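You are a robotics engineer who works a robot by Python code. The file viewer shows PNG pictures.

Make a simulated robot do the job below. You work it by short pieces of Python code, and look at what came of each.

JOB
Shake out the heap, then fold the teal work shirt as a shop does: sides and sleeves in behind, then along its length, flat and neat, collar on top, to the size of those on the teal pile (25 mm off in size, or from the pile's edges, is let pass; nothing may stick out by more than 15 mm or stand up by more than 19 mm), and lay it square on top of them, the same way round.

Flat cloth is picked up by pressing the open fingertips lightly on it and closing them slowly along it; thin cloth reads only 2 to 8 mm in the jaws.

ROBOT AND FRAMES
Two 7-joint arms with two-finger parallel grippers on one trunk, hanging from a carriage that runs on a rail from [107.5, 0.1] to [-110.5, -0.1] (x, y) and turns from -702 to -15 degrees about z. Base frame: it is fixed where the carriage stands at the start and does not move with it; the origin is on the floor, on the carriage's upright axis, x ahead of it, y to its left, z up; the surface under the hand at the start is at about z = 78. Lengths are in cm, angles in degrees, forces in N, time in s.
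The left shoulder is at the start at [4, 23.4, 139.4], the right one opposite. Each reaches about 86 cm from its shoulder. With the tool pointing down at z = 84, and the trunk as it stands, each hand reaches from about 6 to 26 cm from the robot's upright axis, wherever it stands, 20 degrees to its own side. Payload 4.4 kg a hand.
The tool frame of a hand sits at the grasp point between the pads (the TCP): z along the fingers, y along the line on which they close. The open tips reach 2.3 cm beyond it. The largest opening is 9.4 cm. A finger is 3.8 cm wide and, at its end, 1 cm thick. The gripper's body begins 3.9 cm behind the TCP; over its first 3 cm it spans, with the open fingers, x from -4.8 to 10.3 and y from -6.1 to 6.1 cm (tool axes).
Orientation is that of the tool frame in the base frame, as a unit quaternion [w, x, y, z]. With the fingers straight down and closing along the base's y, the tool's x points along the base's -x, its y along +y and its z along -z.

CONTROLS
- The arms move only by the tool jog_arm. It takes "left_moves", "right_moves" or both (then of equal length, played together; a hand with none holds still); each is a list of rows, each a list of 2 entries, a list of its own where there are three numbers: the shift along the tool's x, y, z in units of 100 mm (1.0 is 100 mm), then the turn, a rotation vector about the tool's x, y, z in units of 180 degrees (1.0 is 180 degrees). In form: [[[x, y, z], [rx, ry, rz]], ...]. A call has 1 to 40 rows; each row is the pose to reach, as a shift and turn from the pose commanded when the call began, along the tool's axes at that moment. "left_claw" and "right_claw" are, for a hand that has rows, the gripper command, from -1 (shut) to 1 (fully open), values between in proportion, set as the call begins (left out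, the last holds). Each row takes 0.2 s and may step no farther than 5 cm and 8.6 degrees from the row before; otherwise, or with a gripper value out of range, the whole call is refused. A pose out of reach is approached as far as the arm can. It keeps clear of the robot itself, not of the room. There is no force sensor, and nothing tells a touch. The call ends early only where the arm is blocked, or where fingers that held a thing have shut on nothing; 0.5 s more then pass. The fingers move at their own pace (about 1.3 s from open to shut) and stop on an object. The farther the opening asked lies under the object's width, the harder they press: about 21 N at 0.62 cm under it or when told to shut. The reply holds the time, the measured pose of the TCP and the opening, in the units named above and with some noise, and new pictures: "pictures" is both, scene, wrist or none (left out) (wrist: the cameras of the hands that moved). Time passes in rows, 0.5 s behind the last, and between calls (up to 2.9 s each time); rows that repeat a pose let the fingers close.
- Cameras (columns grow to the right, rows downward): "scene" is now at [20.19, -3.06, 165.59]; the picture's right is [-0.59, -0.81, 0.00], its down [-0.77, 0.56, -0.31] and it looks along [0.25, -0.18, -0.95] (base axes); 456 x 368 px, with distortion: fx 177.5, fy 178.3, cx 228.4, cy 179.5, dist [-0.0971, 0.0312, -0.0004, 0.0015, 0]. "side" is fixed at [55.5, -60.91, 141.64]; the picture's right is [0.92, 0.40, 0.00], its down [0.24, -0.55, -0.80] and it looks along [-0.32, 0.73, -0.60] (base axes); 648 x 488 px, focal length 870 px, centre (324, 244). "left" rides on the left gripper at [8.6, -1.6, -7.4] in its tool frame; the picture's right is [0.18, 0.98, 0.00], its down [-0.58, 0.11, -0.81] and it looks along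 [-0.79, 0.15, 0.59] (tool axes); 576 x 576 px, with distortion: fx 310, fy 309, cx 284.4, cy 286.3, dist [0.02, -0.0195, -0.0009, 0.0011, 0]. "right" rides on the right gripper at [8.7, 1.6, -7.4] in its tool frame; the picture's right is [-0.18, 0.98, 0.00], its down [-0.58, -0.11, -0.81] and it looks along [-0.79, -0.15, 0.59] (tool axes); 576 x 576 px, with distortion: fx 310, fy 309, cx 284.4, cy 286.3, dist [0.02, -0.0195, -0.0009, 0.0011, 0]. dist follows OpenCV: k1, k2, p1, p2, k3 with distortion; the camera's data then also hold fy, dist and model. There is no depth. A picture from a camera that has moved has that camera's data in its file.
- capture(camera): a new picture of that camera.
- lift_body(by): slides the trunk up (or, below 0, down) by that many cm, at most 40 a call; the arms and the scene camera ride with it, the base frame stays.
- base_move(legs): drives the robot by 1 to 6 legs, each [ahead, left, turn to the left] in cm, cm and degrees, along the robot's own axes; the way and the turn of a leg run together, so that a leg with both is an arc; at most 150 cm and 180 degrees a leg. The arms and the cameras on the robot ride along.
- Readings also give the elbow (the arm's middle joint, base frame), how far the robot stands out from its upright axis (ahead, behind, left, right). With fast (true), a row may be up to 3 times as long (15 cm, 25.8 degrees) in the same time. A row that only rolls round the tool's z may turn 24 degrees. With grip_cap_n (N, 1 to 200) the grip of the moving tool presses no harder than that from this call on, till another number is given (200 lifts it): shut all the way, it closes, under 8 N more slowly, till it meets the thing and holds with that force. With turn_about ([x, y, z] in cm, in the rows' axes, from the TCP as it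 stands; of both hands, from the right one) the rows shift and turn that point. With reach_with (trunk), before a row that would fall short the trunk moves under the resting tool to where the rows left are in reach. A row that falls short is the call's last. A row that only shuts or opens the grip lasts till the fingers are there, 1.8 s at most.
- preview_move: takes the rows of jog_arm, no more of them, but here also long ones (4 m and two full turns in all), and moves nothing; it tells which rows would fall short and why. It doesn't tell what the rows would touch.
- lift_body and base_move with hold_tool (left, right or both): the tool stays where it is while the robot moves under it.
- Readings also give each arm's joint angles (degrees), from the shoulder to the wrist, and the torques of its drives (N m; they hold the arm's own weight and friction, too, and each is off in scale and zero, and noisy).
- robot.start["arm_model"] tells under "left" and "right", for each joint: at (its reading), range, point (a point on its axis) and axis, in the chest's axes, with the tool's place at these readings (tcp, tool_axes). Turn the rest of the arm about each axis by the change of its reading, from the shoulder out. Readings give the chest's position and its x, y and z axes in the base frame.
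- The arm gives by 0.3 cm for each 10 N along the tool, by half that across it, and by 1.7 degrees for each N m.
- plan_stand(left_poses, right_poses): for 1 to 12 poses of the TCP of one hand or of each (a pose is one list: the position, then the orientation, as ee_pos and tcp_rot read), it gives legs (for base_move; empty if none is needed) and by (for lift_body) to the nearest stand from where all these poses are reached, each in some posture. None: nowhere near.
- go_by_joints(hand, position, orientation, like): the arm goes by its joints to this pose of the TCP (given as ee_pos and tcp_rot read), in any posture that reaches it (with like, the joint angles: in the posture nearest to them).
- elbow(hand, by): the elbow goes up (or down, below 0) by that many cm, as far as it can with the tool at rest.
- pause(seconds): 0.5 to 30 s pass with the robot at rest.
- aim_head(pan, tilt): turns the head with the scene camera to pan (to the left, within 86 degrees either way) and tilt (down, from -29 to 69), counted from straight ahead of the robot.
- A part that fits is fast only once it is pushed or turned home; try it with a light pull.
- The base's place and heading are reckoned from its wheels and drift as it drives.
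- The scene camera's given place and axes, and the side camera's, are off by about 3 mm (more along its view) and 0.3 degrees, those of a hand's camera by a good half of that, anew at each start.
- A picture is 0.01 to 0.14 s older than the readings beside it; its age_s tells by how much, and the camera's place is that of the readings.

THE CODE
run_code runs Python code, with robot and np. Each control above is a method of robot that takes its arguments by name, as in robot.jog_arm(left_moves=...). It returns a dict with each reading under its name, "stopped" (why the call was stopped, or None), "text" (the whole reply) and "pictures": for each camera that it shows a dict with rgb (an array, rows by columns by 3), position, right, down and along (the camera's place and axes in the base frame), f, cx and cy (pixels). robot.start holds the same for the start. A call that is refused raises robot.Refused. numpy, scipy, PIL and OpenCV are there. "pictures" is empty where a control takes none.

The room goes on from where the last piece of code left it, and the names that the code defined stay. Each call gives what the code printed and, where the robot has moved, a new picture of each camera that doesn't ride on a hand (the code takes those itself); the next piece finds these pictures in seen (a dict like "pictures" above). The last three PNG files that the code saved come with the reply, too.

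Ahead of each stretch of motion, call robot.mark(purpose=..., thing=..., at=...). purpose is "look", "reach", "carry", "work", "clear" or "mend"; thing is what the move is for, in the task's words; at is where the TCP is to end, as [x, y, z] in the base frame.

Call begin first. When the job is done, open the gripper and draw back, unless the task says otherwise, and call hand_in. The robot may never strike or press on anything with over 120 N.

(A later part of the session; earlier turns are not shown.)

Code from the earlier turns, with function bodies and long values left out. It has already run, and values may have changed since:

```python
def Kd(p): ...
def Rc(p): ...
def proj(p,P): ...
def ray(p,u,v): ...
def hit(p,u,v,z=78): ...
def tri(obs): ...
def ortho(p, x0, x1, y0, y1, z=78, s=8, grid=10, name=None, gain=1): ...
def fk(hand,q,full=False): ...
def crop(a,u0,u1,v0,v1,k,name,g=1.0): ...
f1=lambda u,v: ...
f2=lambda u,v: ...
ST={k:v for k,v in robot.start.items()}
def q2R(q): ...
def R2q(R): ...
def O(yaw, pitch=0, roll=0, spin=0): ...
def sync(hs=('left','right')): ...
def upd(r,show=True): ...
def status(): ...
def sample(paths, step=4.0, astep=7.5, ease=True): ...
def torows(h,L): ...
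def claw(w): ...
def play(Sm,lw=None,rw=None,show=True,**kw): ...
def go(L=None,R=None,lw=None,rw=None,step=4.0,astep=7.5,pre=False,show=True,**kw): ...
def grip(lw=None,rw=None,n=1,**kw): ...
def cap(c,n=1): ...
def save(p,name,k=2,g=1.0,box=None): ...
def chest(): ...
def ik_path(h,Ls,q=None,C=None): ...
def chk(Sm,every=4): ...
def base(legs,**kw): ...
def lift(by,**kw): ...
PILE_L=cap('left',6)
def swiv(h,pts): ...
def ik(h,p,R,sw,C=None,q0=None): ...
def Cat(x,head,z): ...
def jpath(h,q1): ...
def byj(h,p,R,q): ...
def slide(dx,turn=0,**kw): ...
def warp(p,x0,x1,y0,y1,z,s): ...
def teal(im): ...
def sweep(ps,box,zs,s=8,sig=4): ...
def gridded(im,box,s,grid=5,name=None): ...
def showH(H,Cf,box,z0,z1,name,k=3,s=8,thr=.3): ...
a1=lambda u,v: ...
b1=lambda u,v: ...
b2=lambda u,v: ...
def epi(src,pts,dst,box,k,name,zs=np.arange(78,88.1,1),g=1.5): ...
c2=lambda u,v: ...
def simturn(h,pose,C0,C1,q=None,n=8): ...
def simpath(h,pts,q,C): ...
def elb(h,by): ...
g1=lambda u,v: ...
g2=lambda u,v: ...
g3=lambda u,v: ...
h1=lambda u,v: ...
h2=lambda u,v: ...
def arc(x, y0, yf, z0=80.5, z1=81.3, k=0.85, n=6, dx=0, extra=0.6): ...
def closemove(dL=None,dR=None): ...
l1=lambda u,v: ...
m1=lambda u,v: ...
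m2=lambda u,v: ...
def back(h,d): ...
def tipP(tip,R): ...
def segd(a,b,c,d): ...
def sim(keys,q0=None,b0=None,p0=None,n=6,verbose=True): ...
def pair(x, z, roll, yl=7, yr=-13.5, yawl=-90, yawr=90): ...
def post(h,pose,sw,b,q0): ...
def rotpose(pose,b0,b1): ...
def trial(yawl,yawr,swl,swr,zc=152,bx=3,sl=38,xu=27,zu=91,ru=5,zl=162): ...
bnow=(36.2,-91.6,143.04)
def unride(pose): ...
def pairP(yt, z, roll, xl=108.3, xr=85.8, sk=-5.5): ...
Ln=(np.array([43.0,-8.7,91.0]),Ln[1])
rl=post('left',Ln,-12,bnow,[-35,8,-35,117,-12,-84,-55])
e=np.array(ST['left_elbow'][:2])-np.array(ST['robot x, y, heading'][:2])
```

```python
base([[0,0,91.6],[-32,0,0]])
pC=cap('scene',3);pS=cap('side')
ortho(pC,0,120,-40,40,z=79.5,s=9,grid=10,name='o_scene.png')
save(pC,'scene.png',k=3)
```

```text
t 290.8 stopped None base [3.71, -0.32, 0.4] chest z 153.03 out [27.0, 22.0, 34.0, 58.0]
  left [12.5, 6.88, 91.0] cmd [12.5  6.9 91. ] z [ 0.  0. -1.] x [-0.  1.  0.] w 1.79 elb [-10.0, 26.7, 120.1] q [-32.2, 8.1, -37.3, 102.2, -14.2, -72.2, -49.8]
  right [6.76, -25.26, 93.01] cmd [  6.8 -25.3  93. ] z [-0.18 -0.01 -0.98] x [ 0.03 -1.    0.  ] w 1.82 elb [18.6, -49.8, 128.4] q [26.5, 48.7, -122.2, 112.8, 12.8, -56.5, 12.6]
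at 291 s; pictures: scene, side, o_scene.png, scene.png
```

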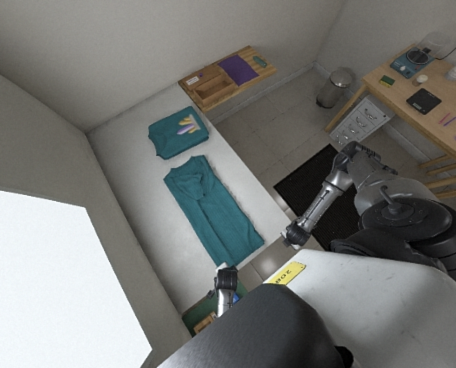

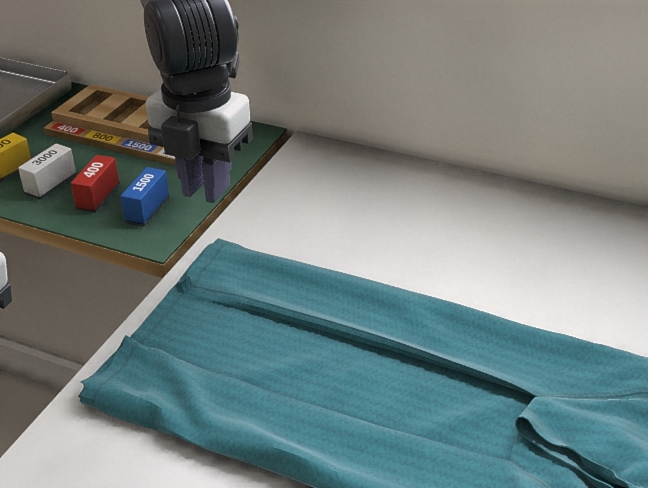

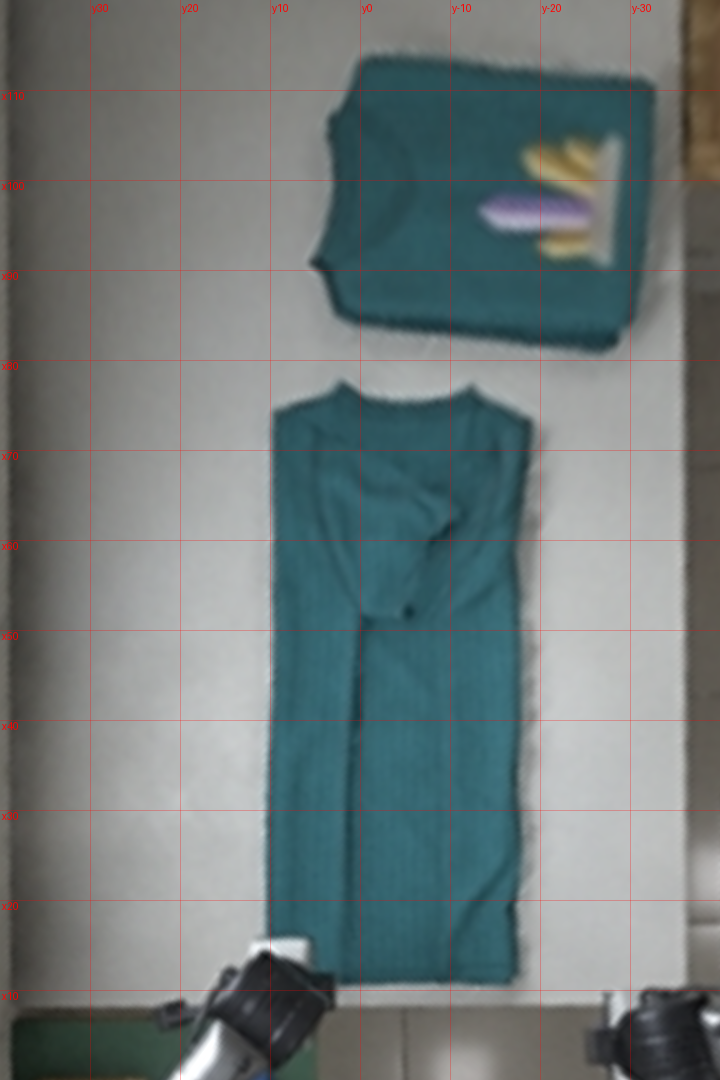

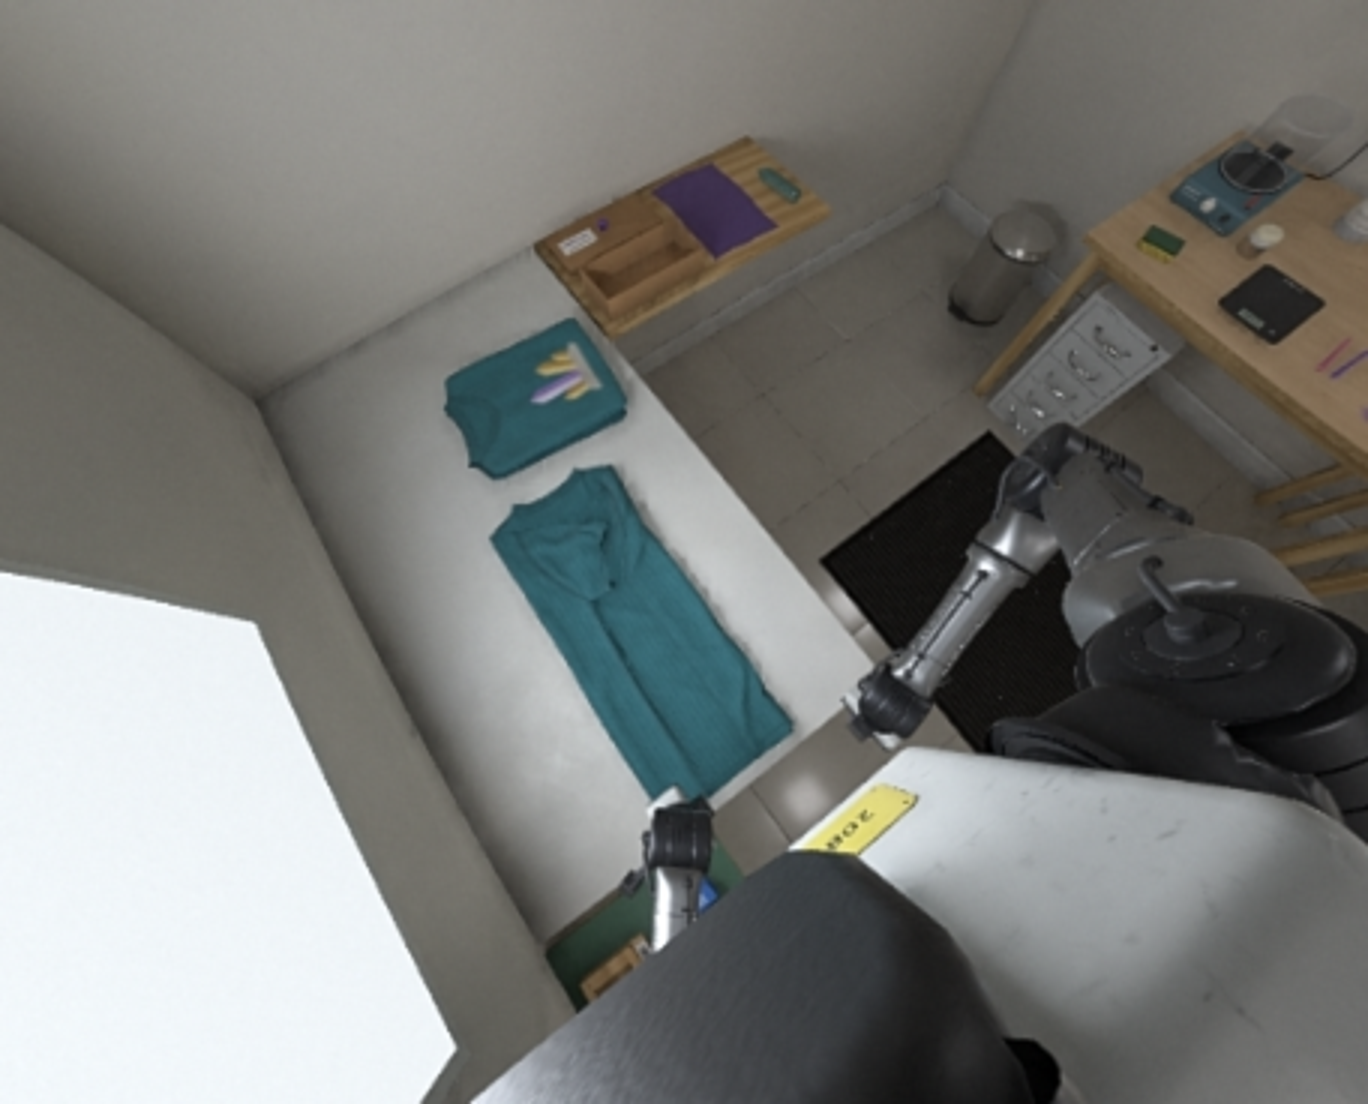

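```python
STRIP=pC
P=pair(12.3,83.5,-6,7,-13.8)
Sm=sample({'left':[P['L']],'right':[P['R']]});chk(Sm);play(Sm,lw=4.8,rw=4.8)
pL=cap('left');pR=cap('right')
ortho(pL,3,25,-10,18,z=79,s=28,grid=5,name='o_left.png')
ortho(pR,3,25,-25,3,z=79,s=28,grid=5,name='o_right.png')
```

```text
left max elbow y 26.7 max err 0.05 end q [-31.   7. -38.  91. -19. -58. -45.] elbow [ -9.2  26.2 119.7]
right max elbow y -39.3 max err 0.00 end q [  20.   29. -115.   95.    1.  -63.   22.] elbow [ 18.5 -39.3 120.6]
t 292.3 stopped None base [3.66, -0.32, 0.4] chest z 153.06 out [27.0, 21.0, 34.0, 47.0]
  left [12.04, 7.02, 85.76] cmd [12.1  7.  85.8] z [ 0.1   0.   -0.99] x [-0.  1.  0.] w 4.79 elb [-9.2, 26.3, 119.6] q [-30.7, 7.4, -37.7, 90.5, -19.4, -58.2, -44.5]
  right [12.06, -13.79, 85.8] cmd [ 12.1 -13.8  85.8] z [ 0.1   0.   -0.99] x [ 0. -1. -0.] w 4.83 elb [18.5, -39.4, 120.7] q [20.0, 29.5, -115.1, 94.8, 1.2, -62.4, 21.3]
at 292 s; pictures: scene, side, o_left.png, o_right.png
```

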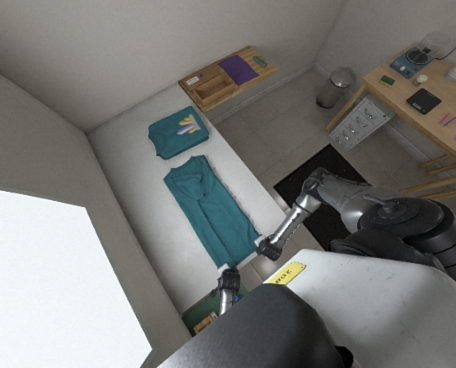

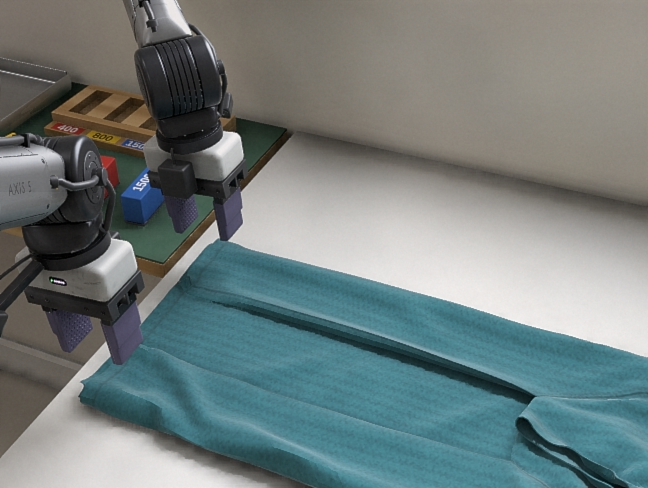

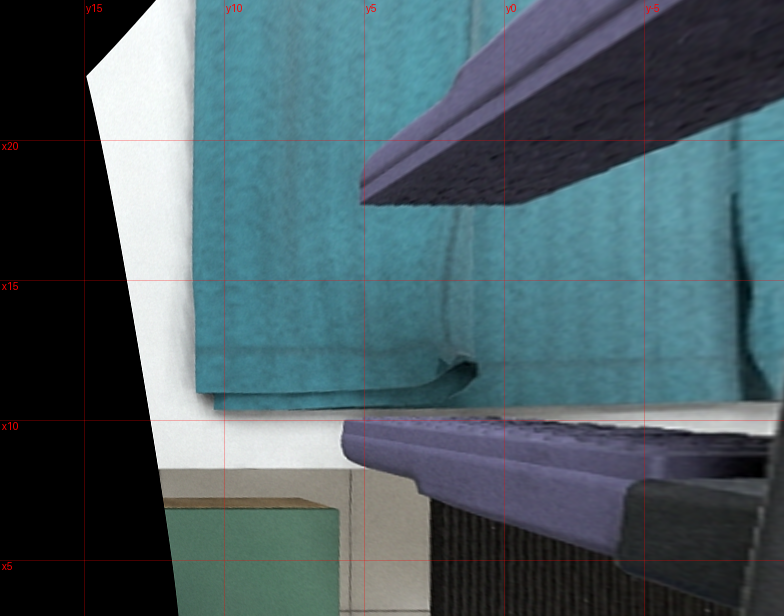

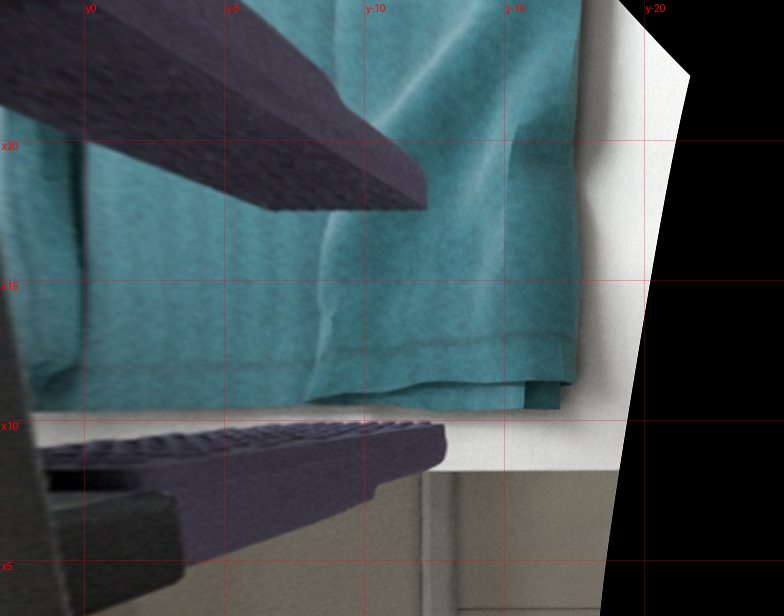

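```python
P=pair(12.3,78.4,-6,7.1,-13.7)
go(L=[P['L']],R=[P['R']],step=2.5)
pL=cap('left');pR=cap('right')
closemove([1.5,0,0],[1.5,0,0])
pL2=cap('left');pR2=cap('right')
from PIL import Image
def two(a,b,name,box=(100,480,0,380),g=1.3,k=2):
    ims=[np.clip(p['rgb'][box[2]:box[3],box[0]:box[1]].astype(float)*g,0,255).astype(np.uint8) for p in (a,b)]
    im=Image.fromarray(np.hstack(ims));im.resize((int(im.width*k),int(im.height*k)),Image.BICUBIC).save(name)
two(pL,pR,'before.png');two(pL2,pR2,'after.png')
```

```text
t 293.5 stopped None base [3.66, -0.33, 0.4] chest z 153.06 out [27.0, 19.0, 33.0, 45.0]
  left [12.06, 7.05, 80.72] cmd [12.1  7.1 80.7] z [ 0.1   0.   -0.99] x [-0.  1. -0.] w 4.79 elb [-6.6, 24.8, 118.4] q [-26.3, 5.2, -37.4, 77.4, -20.1, -50.0, -42.1]
  right [12.03, -13.7, 80.74] cmd [ 12.1 -13.7  80.7] z [ 0.1   0.   -0.99] x [ 0. -1. -0.] w 4.83 elb [17.2, -36.7, 119.1] q [17.0, 25.1, -114.0, 81.8, 0.5, -54.4, 21.5]
t 295.4 stopped None base [3.66, -0.33, 0.4] chest z 153.03 out [27.0, 18.0, 33.0, 45.0]
  left [13.63, 7.05, 80.8] cmd [13.6  7.1 80.7] z [ 0.11 -0.   -0.99] x [-0.  1. -0.] w 0.72 elb [-5.7, 24.8, 118.0] q [-24.8, 5.1, -37.3, 77.4, -18.7, -50.8, -43.0]
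  right [13.54, -13.69, 80.76] cmd [ 13.6 -13.7  80.7] z [ 0.11  0.   -0.99] x [ 0. -1. -0.] w 0.68 elb [18.2, -36.6, 119.3] q [18.8, 24.9, -114.6, 81.7, 1.8, -53.9, 21.4]
at 295 s; pictures: scene, side, before.png, after.png
```

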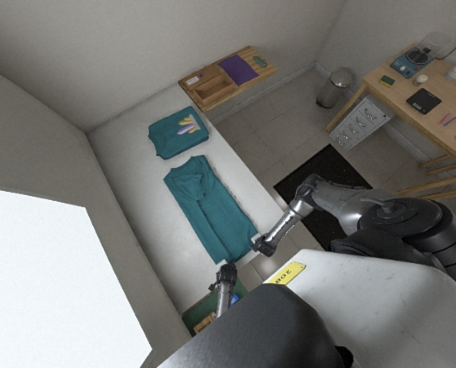

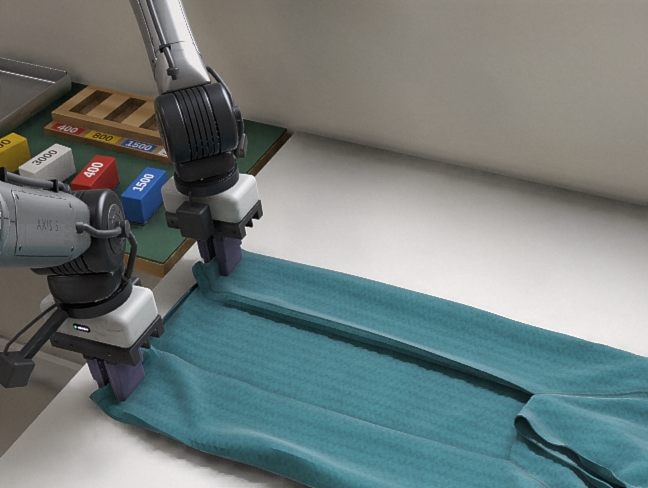

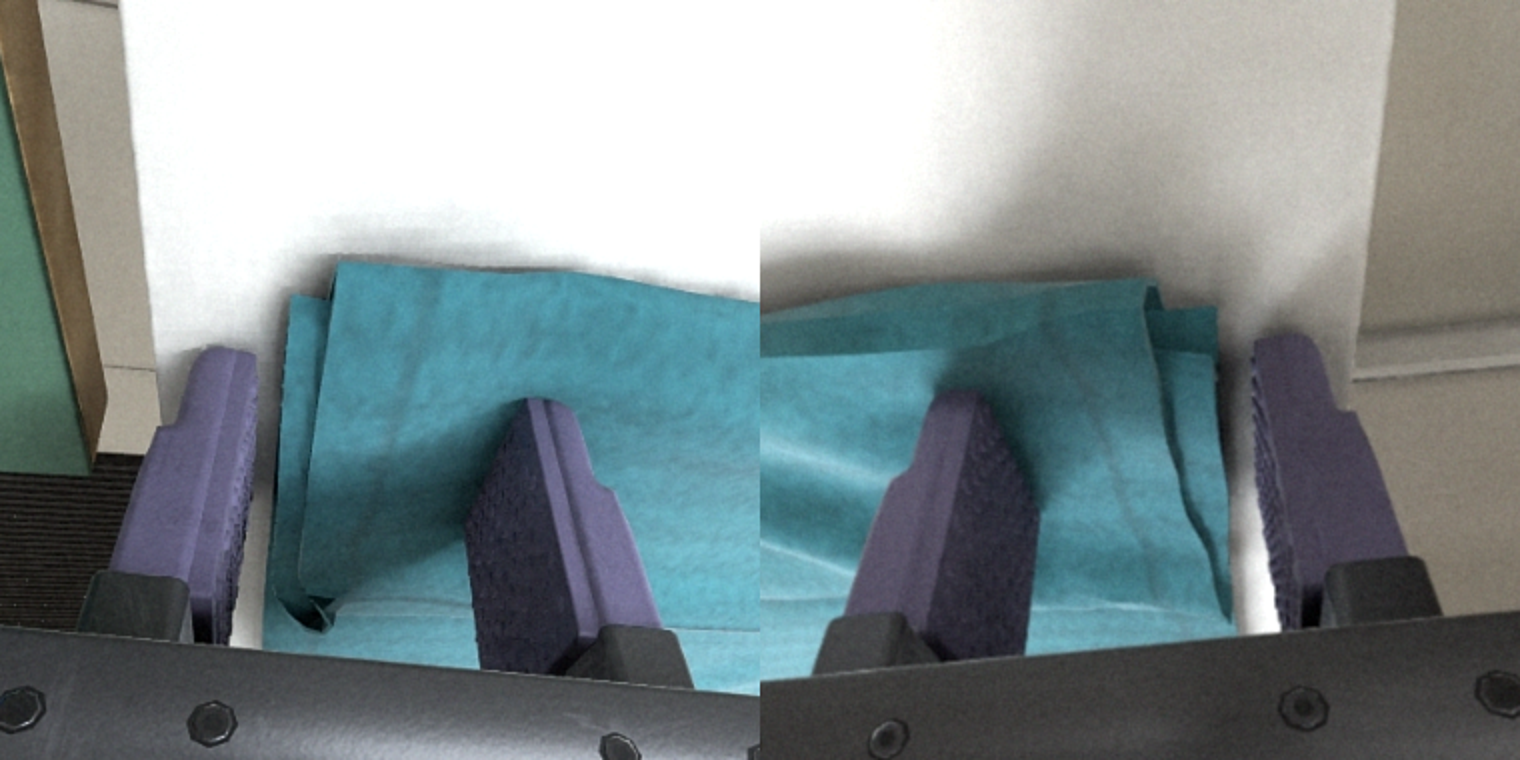

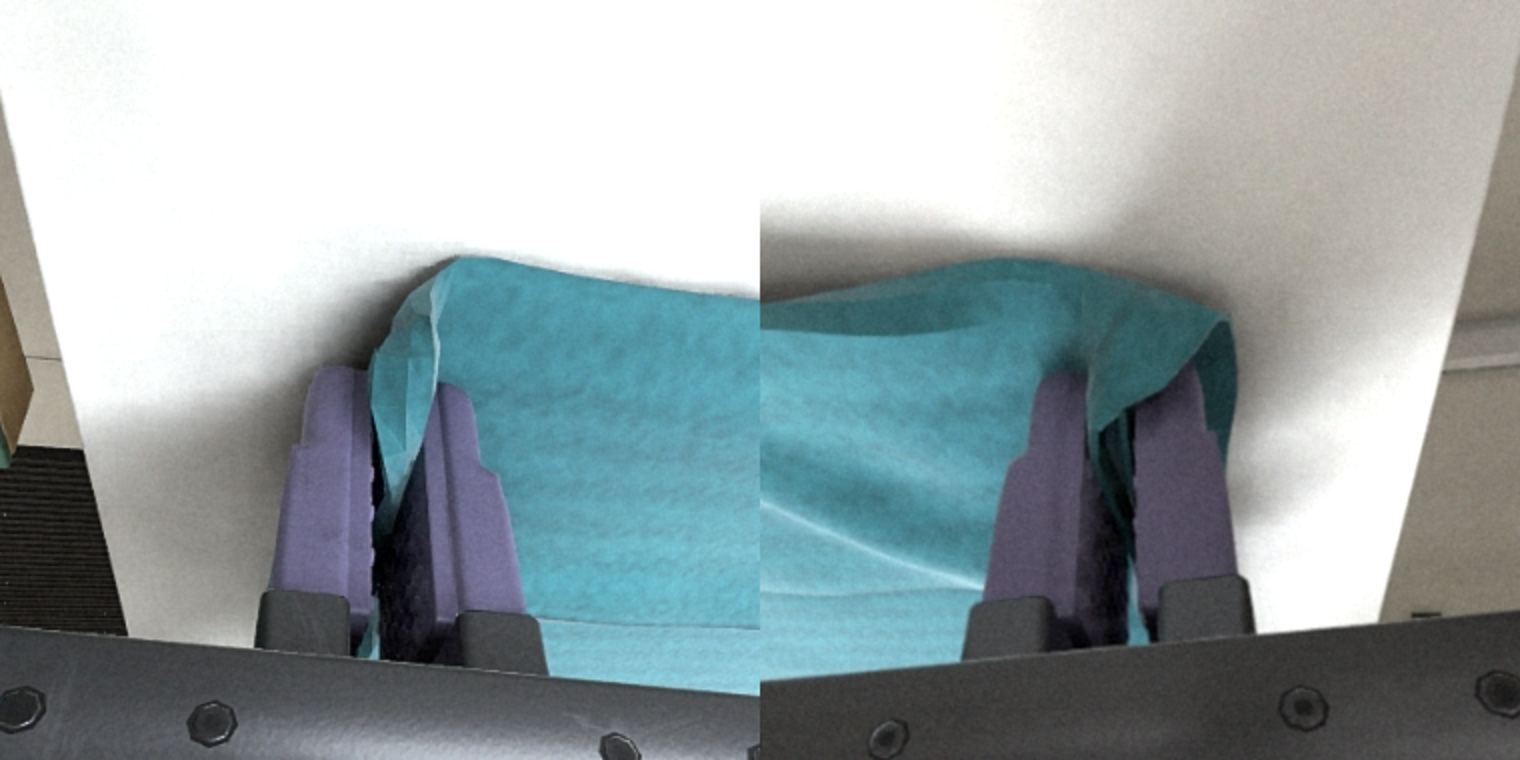

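```python
robot.mark(purpose='work',thing='lower half of the teal work shirt, folded along its length',at=[72.5,6.2,83.3])
P1=pair(18.5,82.3,-3,7.2,-13.8);P2=pair(28,90.5,5,7.2,-13.9)
Sm=sample({'left':[P1['L'],P2['L']],'right':[P1['R'],P2['R']]},step=3);chk(Sm);play(Sm)
pL=cap('left');pR=cap('right');pS=cap('side')
two(pL,pR,'after.png',box=(0,576,0,400),k=1.4);save(pS,'side.png')
```

```text
left max elbow y 25.6 max err 0.04 end q [-12.   4. -33.  96.   0. -88. -57.] elbow [  2.8  24.6 115.8]
right max elbow y -37.0 max err 0.04 end q [  42.   32. -112.  100.   39.  -60.    1.] elbow [ 29.6 -40.8 127.6]
t 297.5 stopped None base [3.98, 0.21, 0.3] chest z 153.03 out [33.0, 9.0, 31.0, 49.0]
  left [28.18, 7.14, 92.8] cmd [28.2  7.2 92.8] z [-0.09  0.01 -1.  ] x [0.   1.   0.01] w 0.68 elb [2.7, 24.4, 115.8] q [-11.7, 4.1, -32.4, 95.5, -0.5, -87.7, -57.9]
  right [28.12, -13.91, 92.89] cmd [ 28.2 -13.9  92.8] z [-0.08  0.   -1.  ] x [ 0. -1. -0.] w 0.49 elb [29.4, -40.9, 127.5] q [41.8, 32.3, -111.9, 100.1, 38.4, -59.9, 0.6]
at 298 s; pictures: scene, side, after.png, side.png
```

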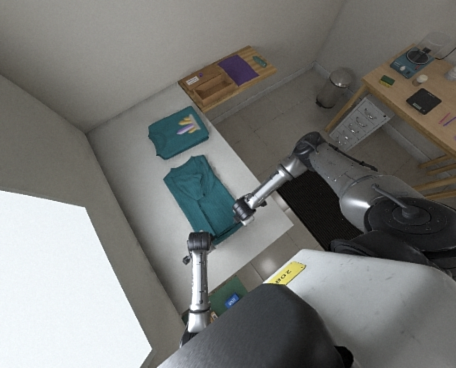

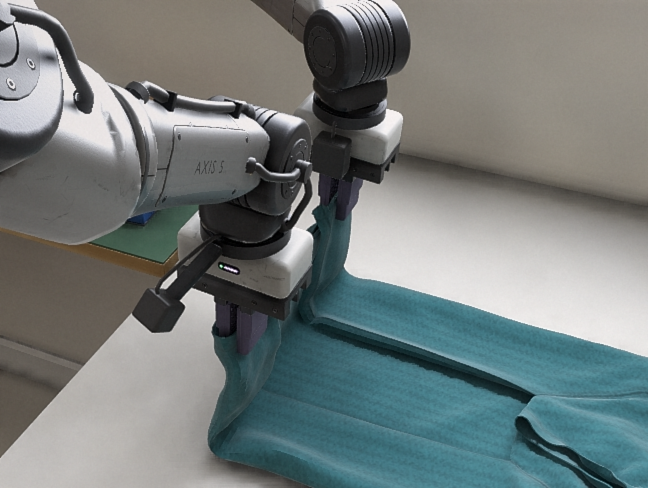

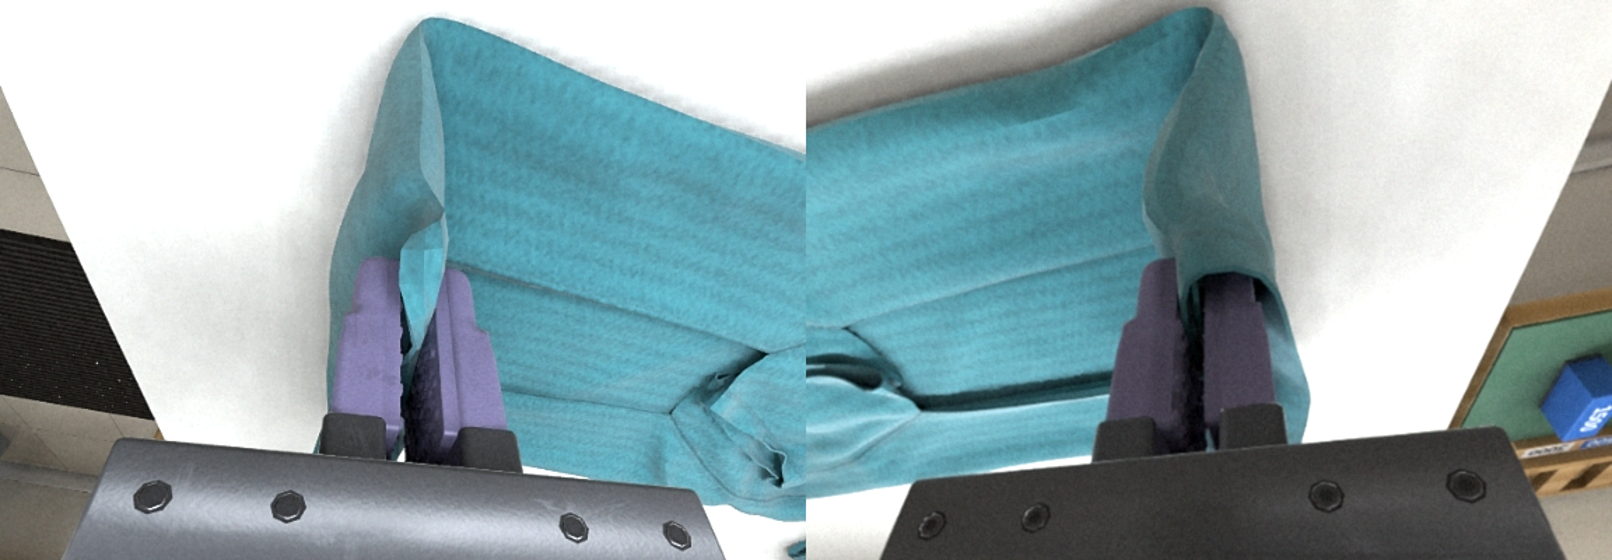

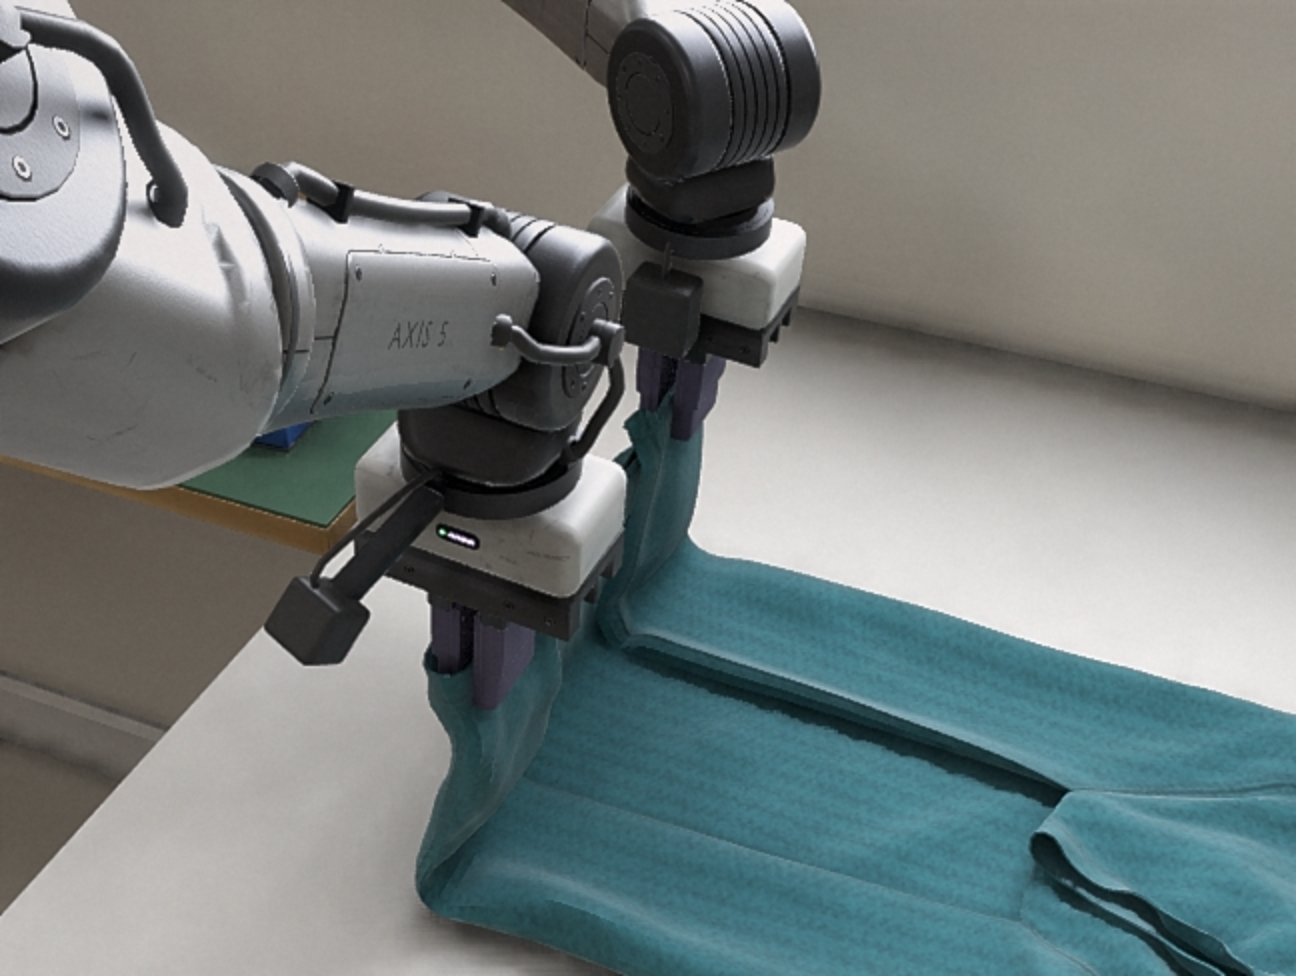

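```python
slide(34)
pL=cap('left');pR=cap('right');pS=cap('side');pC=cap('scene',3)
two(pL,pR,'after.png',box=(0,576,0,400),k=1.4)
ortho(pC,30,120,-40,20,z=79.5,s=11,grid=5,name='o_scene.png')
ortho(pS,25,70,-30,25,z=79.3,s=14,grid=5,name='o_side.png')
```

```text
t 300.5 stopped None base [37.61, 0.13, 0.5] chest z 153.03 out [33.0, 9.0, 31.0, 49.0]
  left [62.24, 7.23, 92.79] cmd [62.2  7.2 92.8] z [-0.08  0.01 -1.  ] x [0.   1.   0.01] w 0.68 elb [36.7, 24.4, 115.8] q [-11.8, 4.1, -32.4, 95.5, -0.5, -87.6, -57.9]
  right [62.27, -13.82, 92.87] cmd [ 62.3 -13.8  92.9] z [-0.08  0.   -1.  ] x [ 0. -1. -0.] w 0.49 elb [63.6, -40.8, 127.5] q [41.8, 32.3, -111.9, 100.1, 38.3, -59.9, 0.7]
at 301 s; pictures: scene, side, after.png, o_scene.png, o_side.png
```

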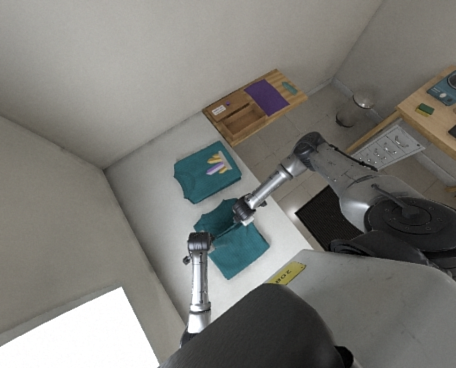

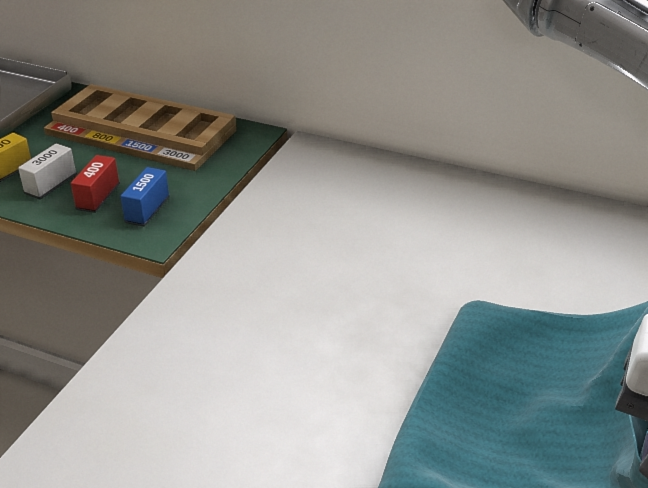

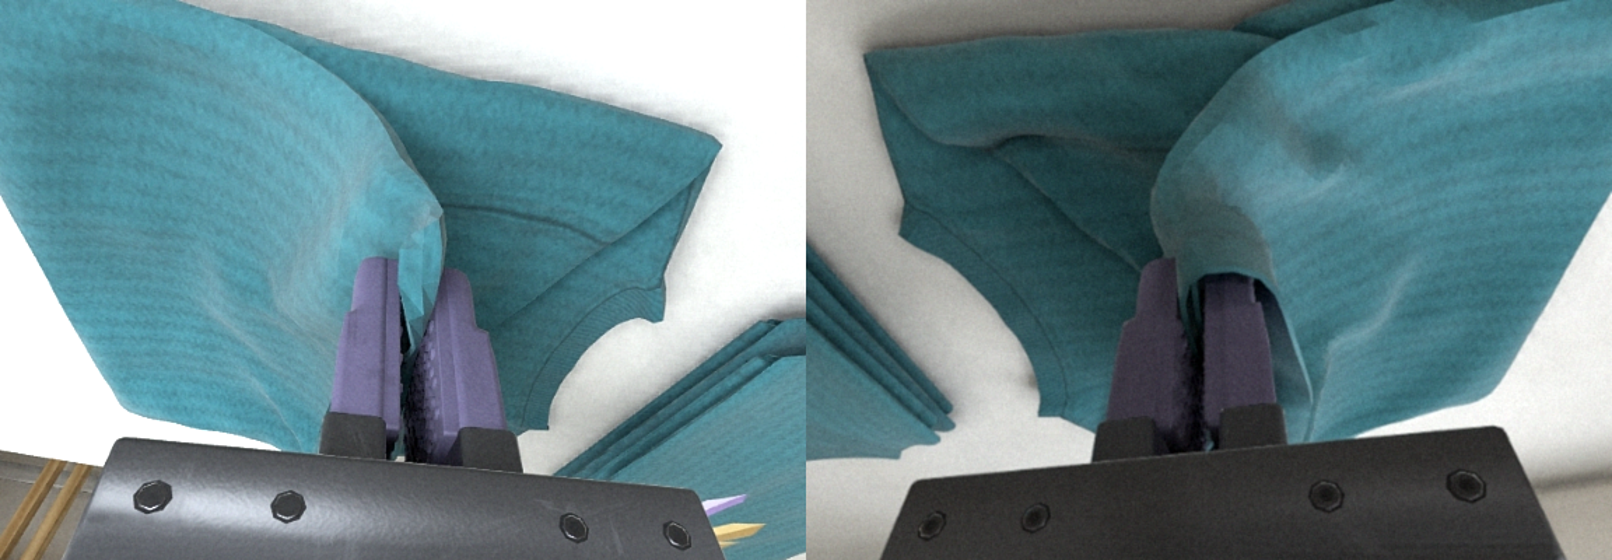

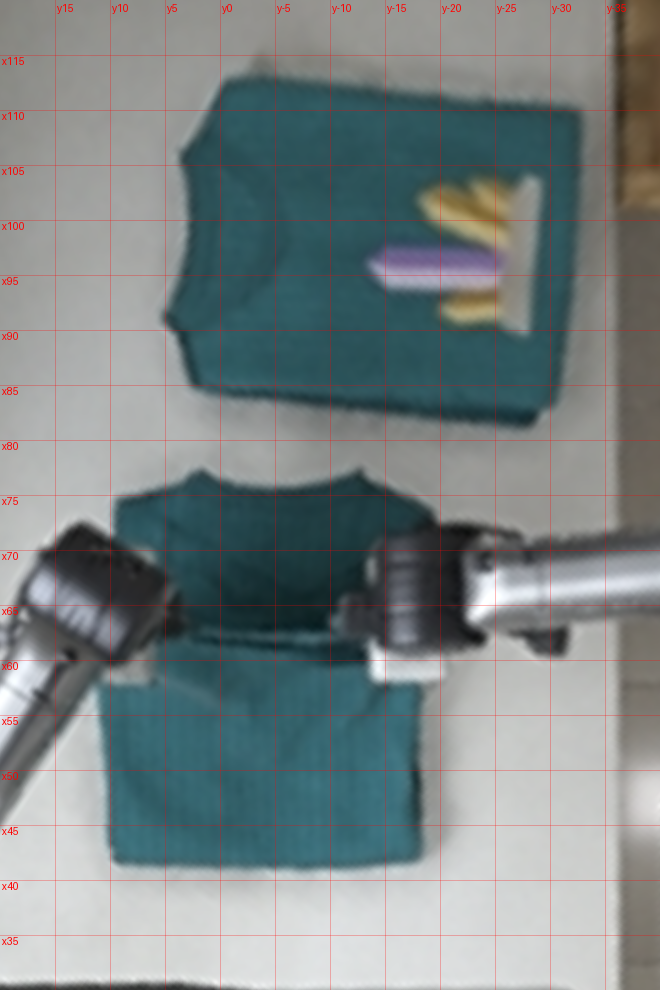

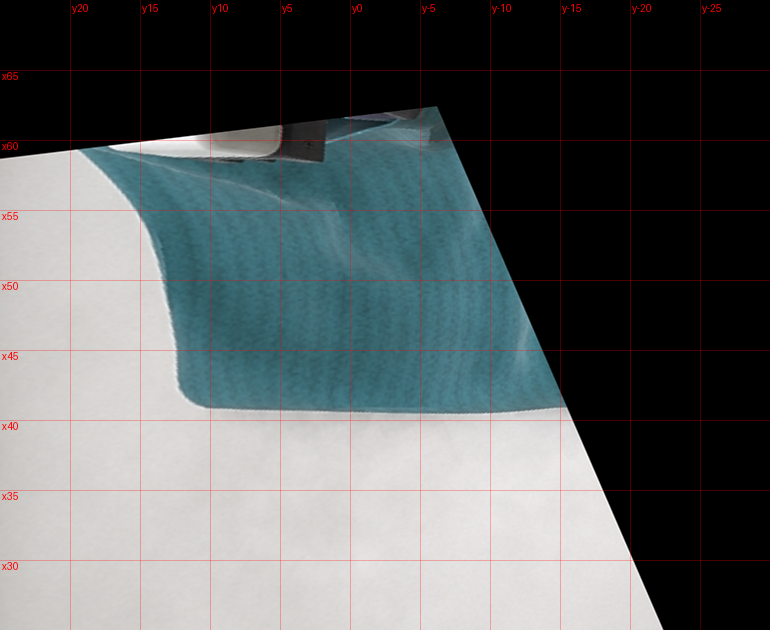

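```python
PC2=pC
ortho(PILE_L,75,120,-40,12,z=81.2,s=18,grid=5,name='o_pileL.png',gain=1.3)
ortho(cap('scene',6),75,120,-40,12,z=81.2,s=18,grid=5,name='o_pileC.png',gain=1.5)
save(pL,'left.png',k=3,box=(380,576,180,400),g=1.4)
print(PILE_L['position'])
```

```text
[ 48.3    4.28 135.38]
at 301 s; pictures: o_pileL.png, o_pileC.png, left.png
```

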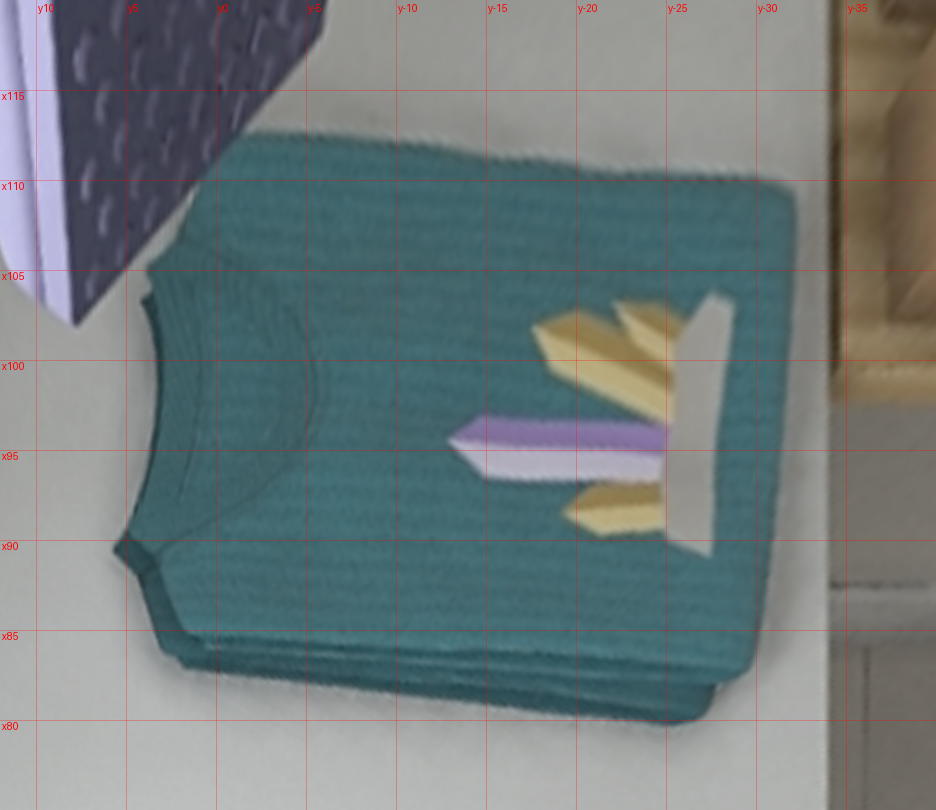

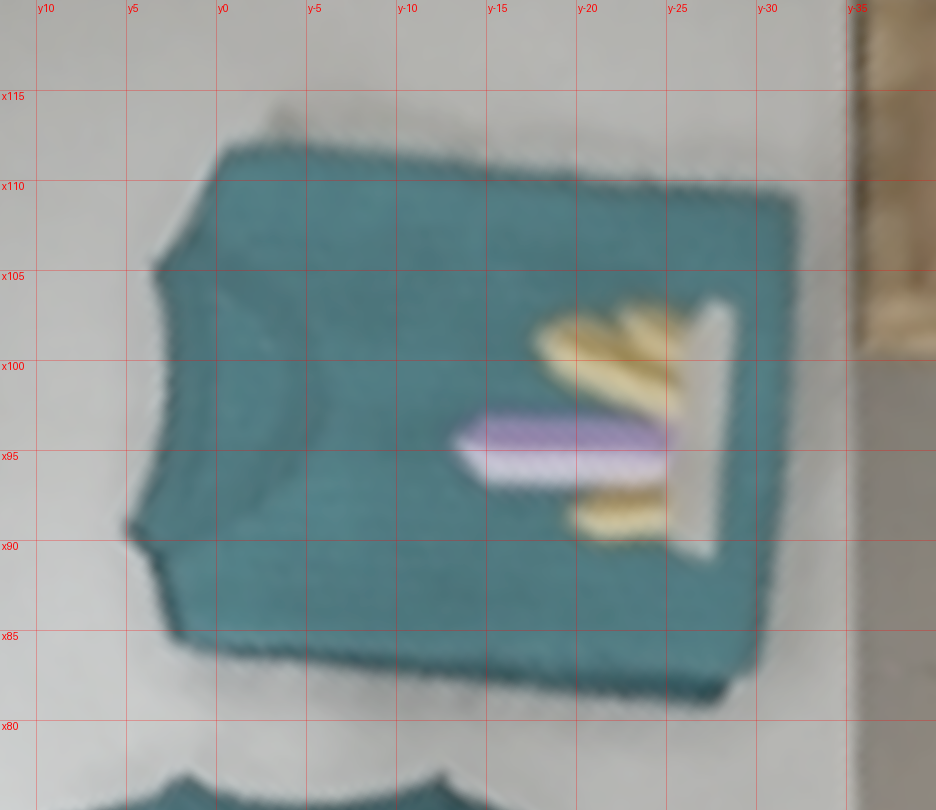

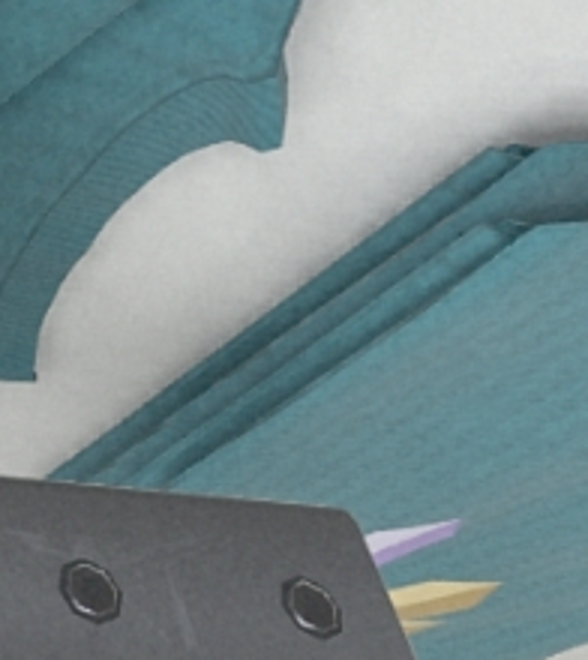

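```python
P1=pair(66.2,86.3,25,6.4,-14.6);P2=pair(68.8,82.4,40,5.8,-15.2)
Sm=sample({'left':[P1['L'],P2['L']],'right':[P1['R'],P2['R']]},step=2.5,astep=6);chk(Sm);play(Sm)
pL=cap('left');pR=cap('right');pS=cap('side');pC=cap('scene',3)
two(pL,pR,'after.png',box=(0,576,0,400),k=1.4)
ortho(pC,30,90,-30,20,z=79.5,s=14,grid=5,name='o_scene.png',gain=1.3)
ortho(pS,25,70,-30,25,z=79.3,s=14,grid=5,name='o_side.png')
```

```text
left max elbow y 23.8 max err 0.40 end q [ 30. -13. -22.  10.  16. -80. -73.] elbow [ 62.5  14.1 123. ]
right max elbow y -25.9 max err 0.01 end q [  38.    9. -104.   34.   96.  -71.  -64.] elbow [ 64.7 -25.9 123. ]
t 302.7 stopped None base [37.66, 0.13, 0.5] chest z 153.03 out [49.0, 9.0, 30.0, 34.0]
  left [70.1, 5.85, 84.53] cmd [70.3  5.8 84.2] z [-0.63 -0.   -0.78] x [-0.  1. -0.] w 0.65 elb [60.4, 15.1, 121.4] q [25.8, -11.2, -23.6, 19.7, 16.5, -84.0, -71.6]
  right [70.23, -15.18, 84.19] cmd [ 70.3 -15.2  84.2] z [-0.64  0.   -0.77] x [ 0. -1. -0.] w 0.49 elb [64.6, -26.3, 123.0] q [37.7, 9.2, -102.2, 35.0, 94.7, -71.4, -63.5]
at 303 s; pictures: scene, side, after.png, o_scene.png, o_side.png
```

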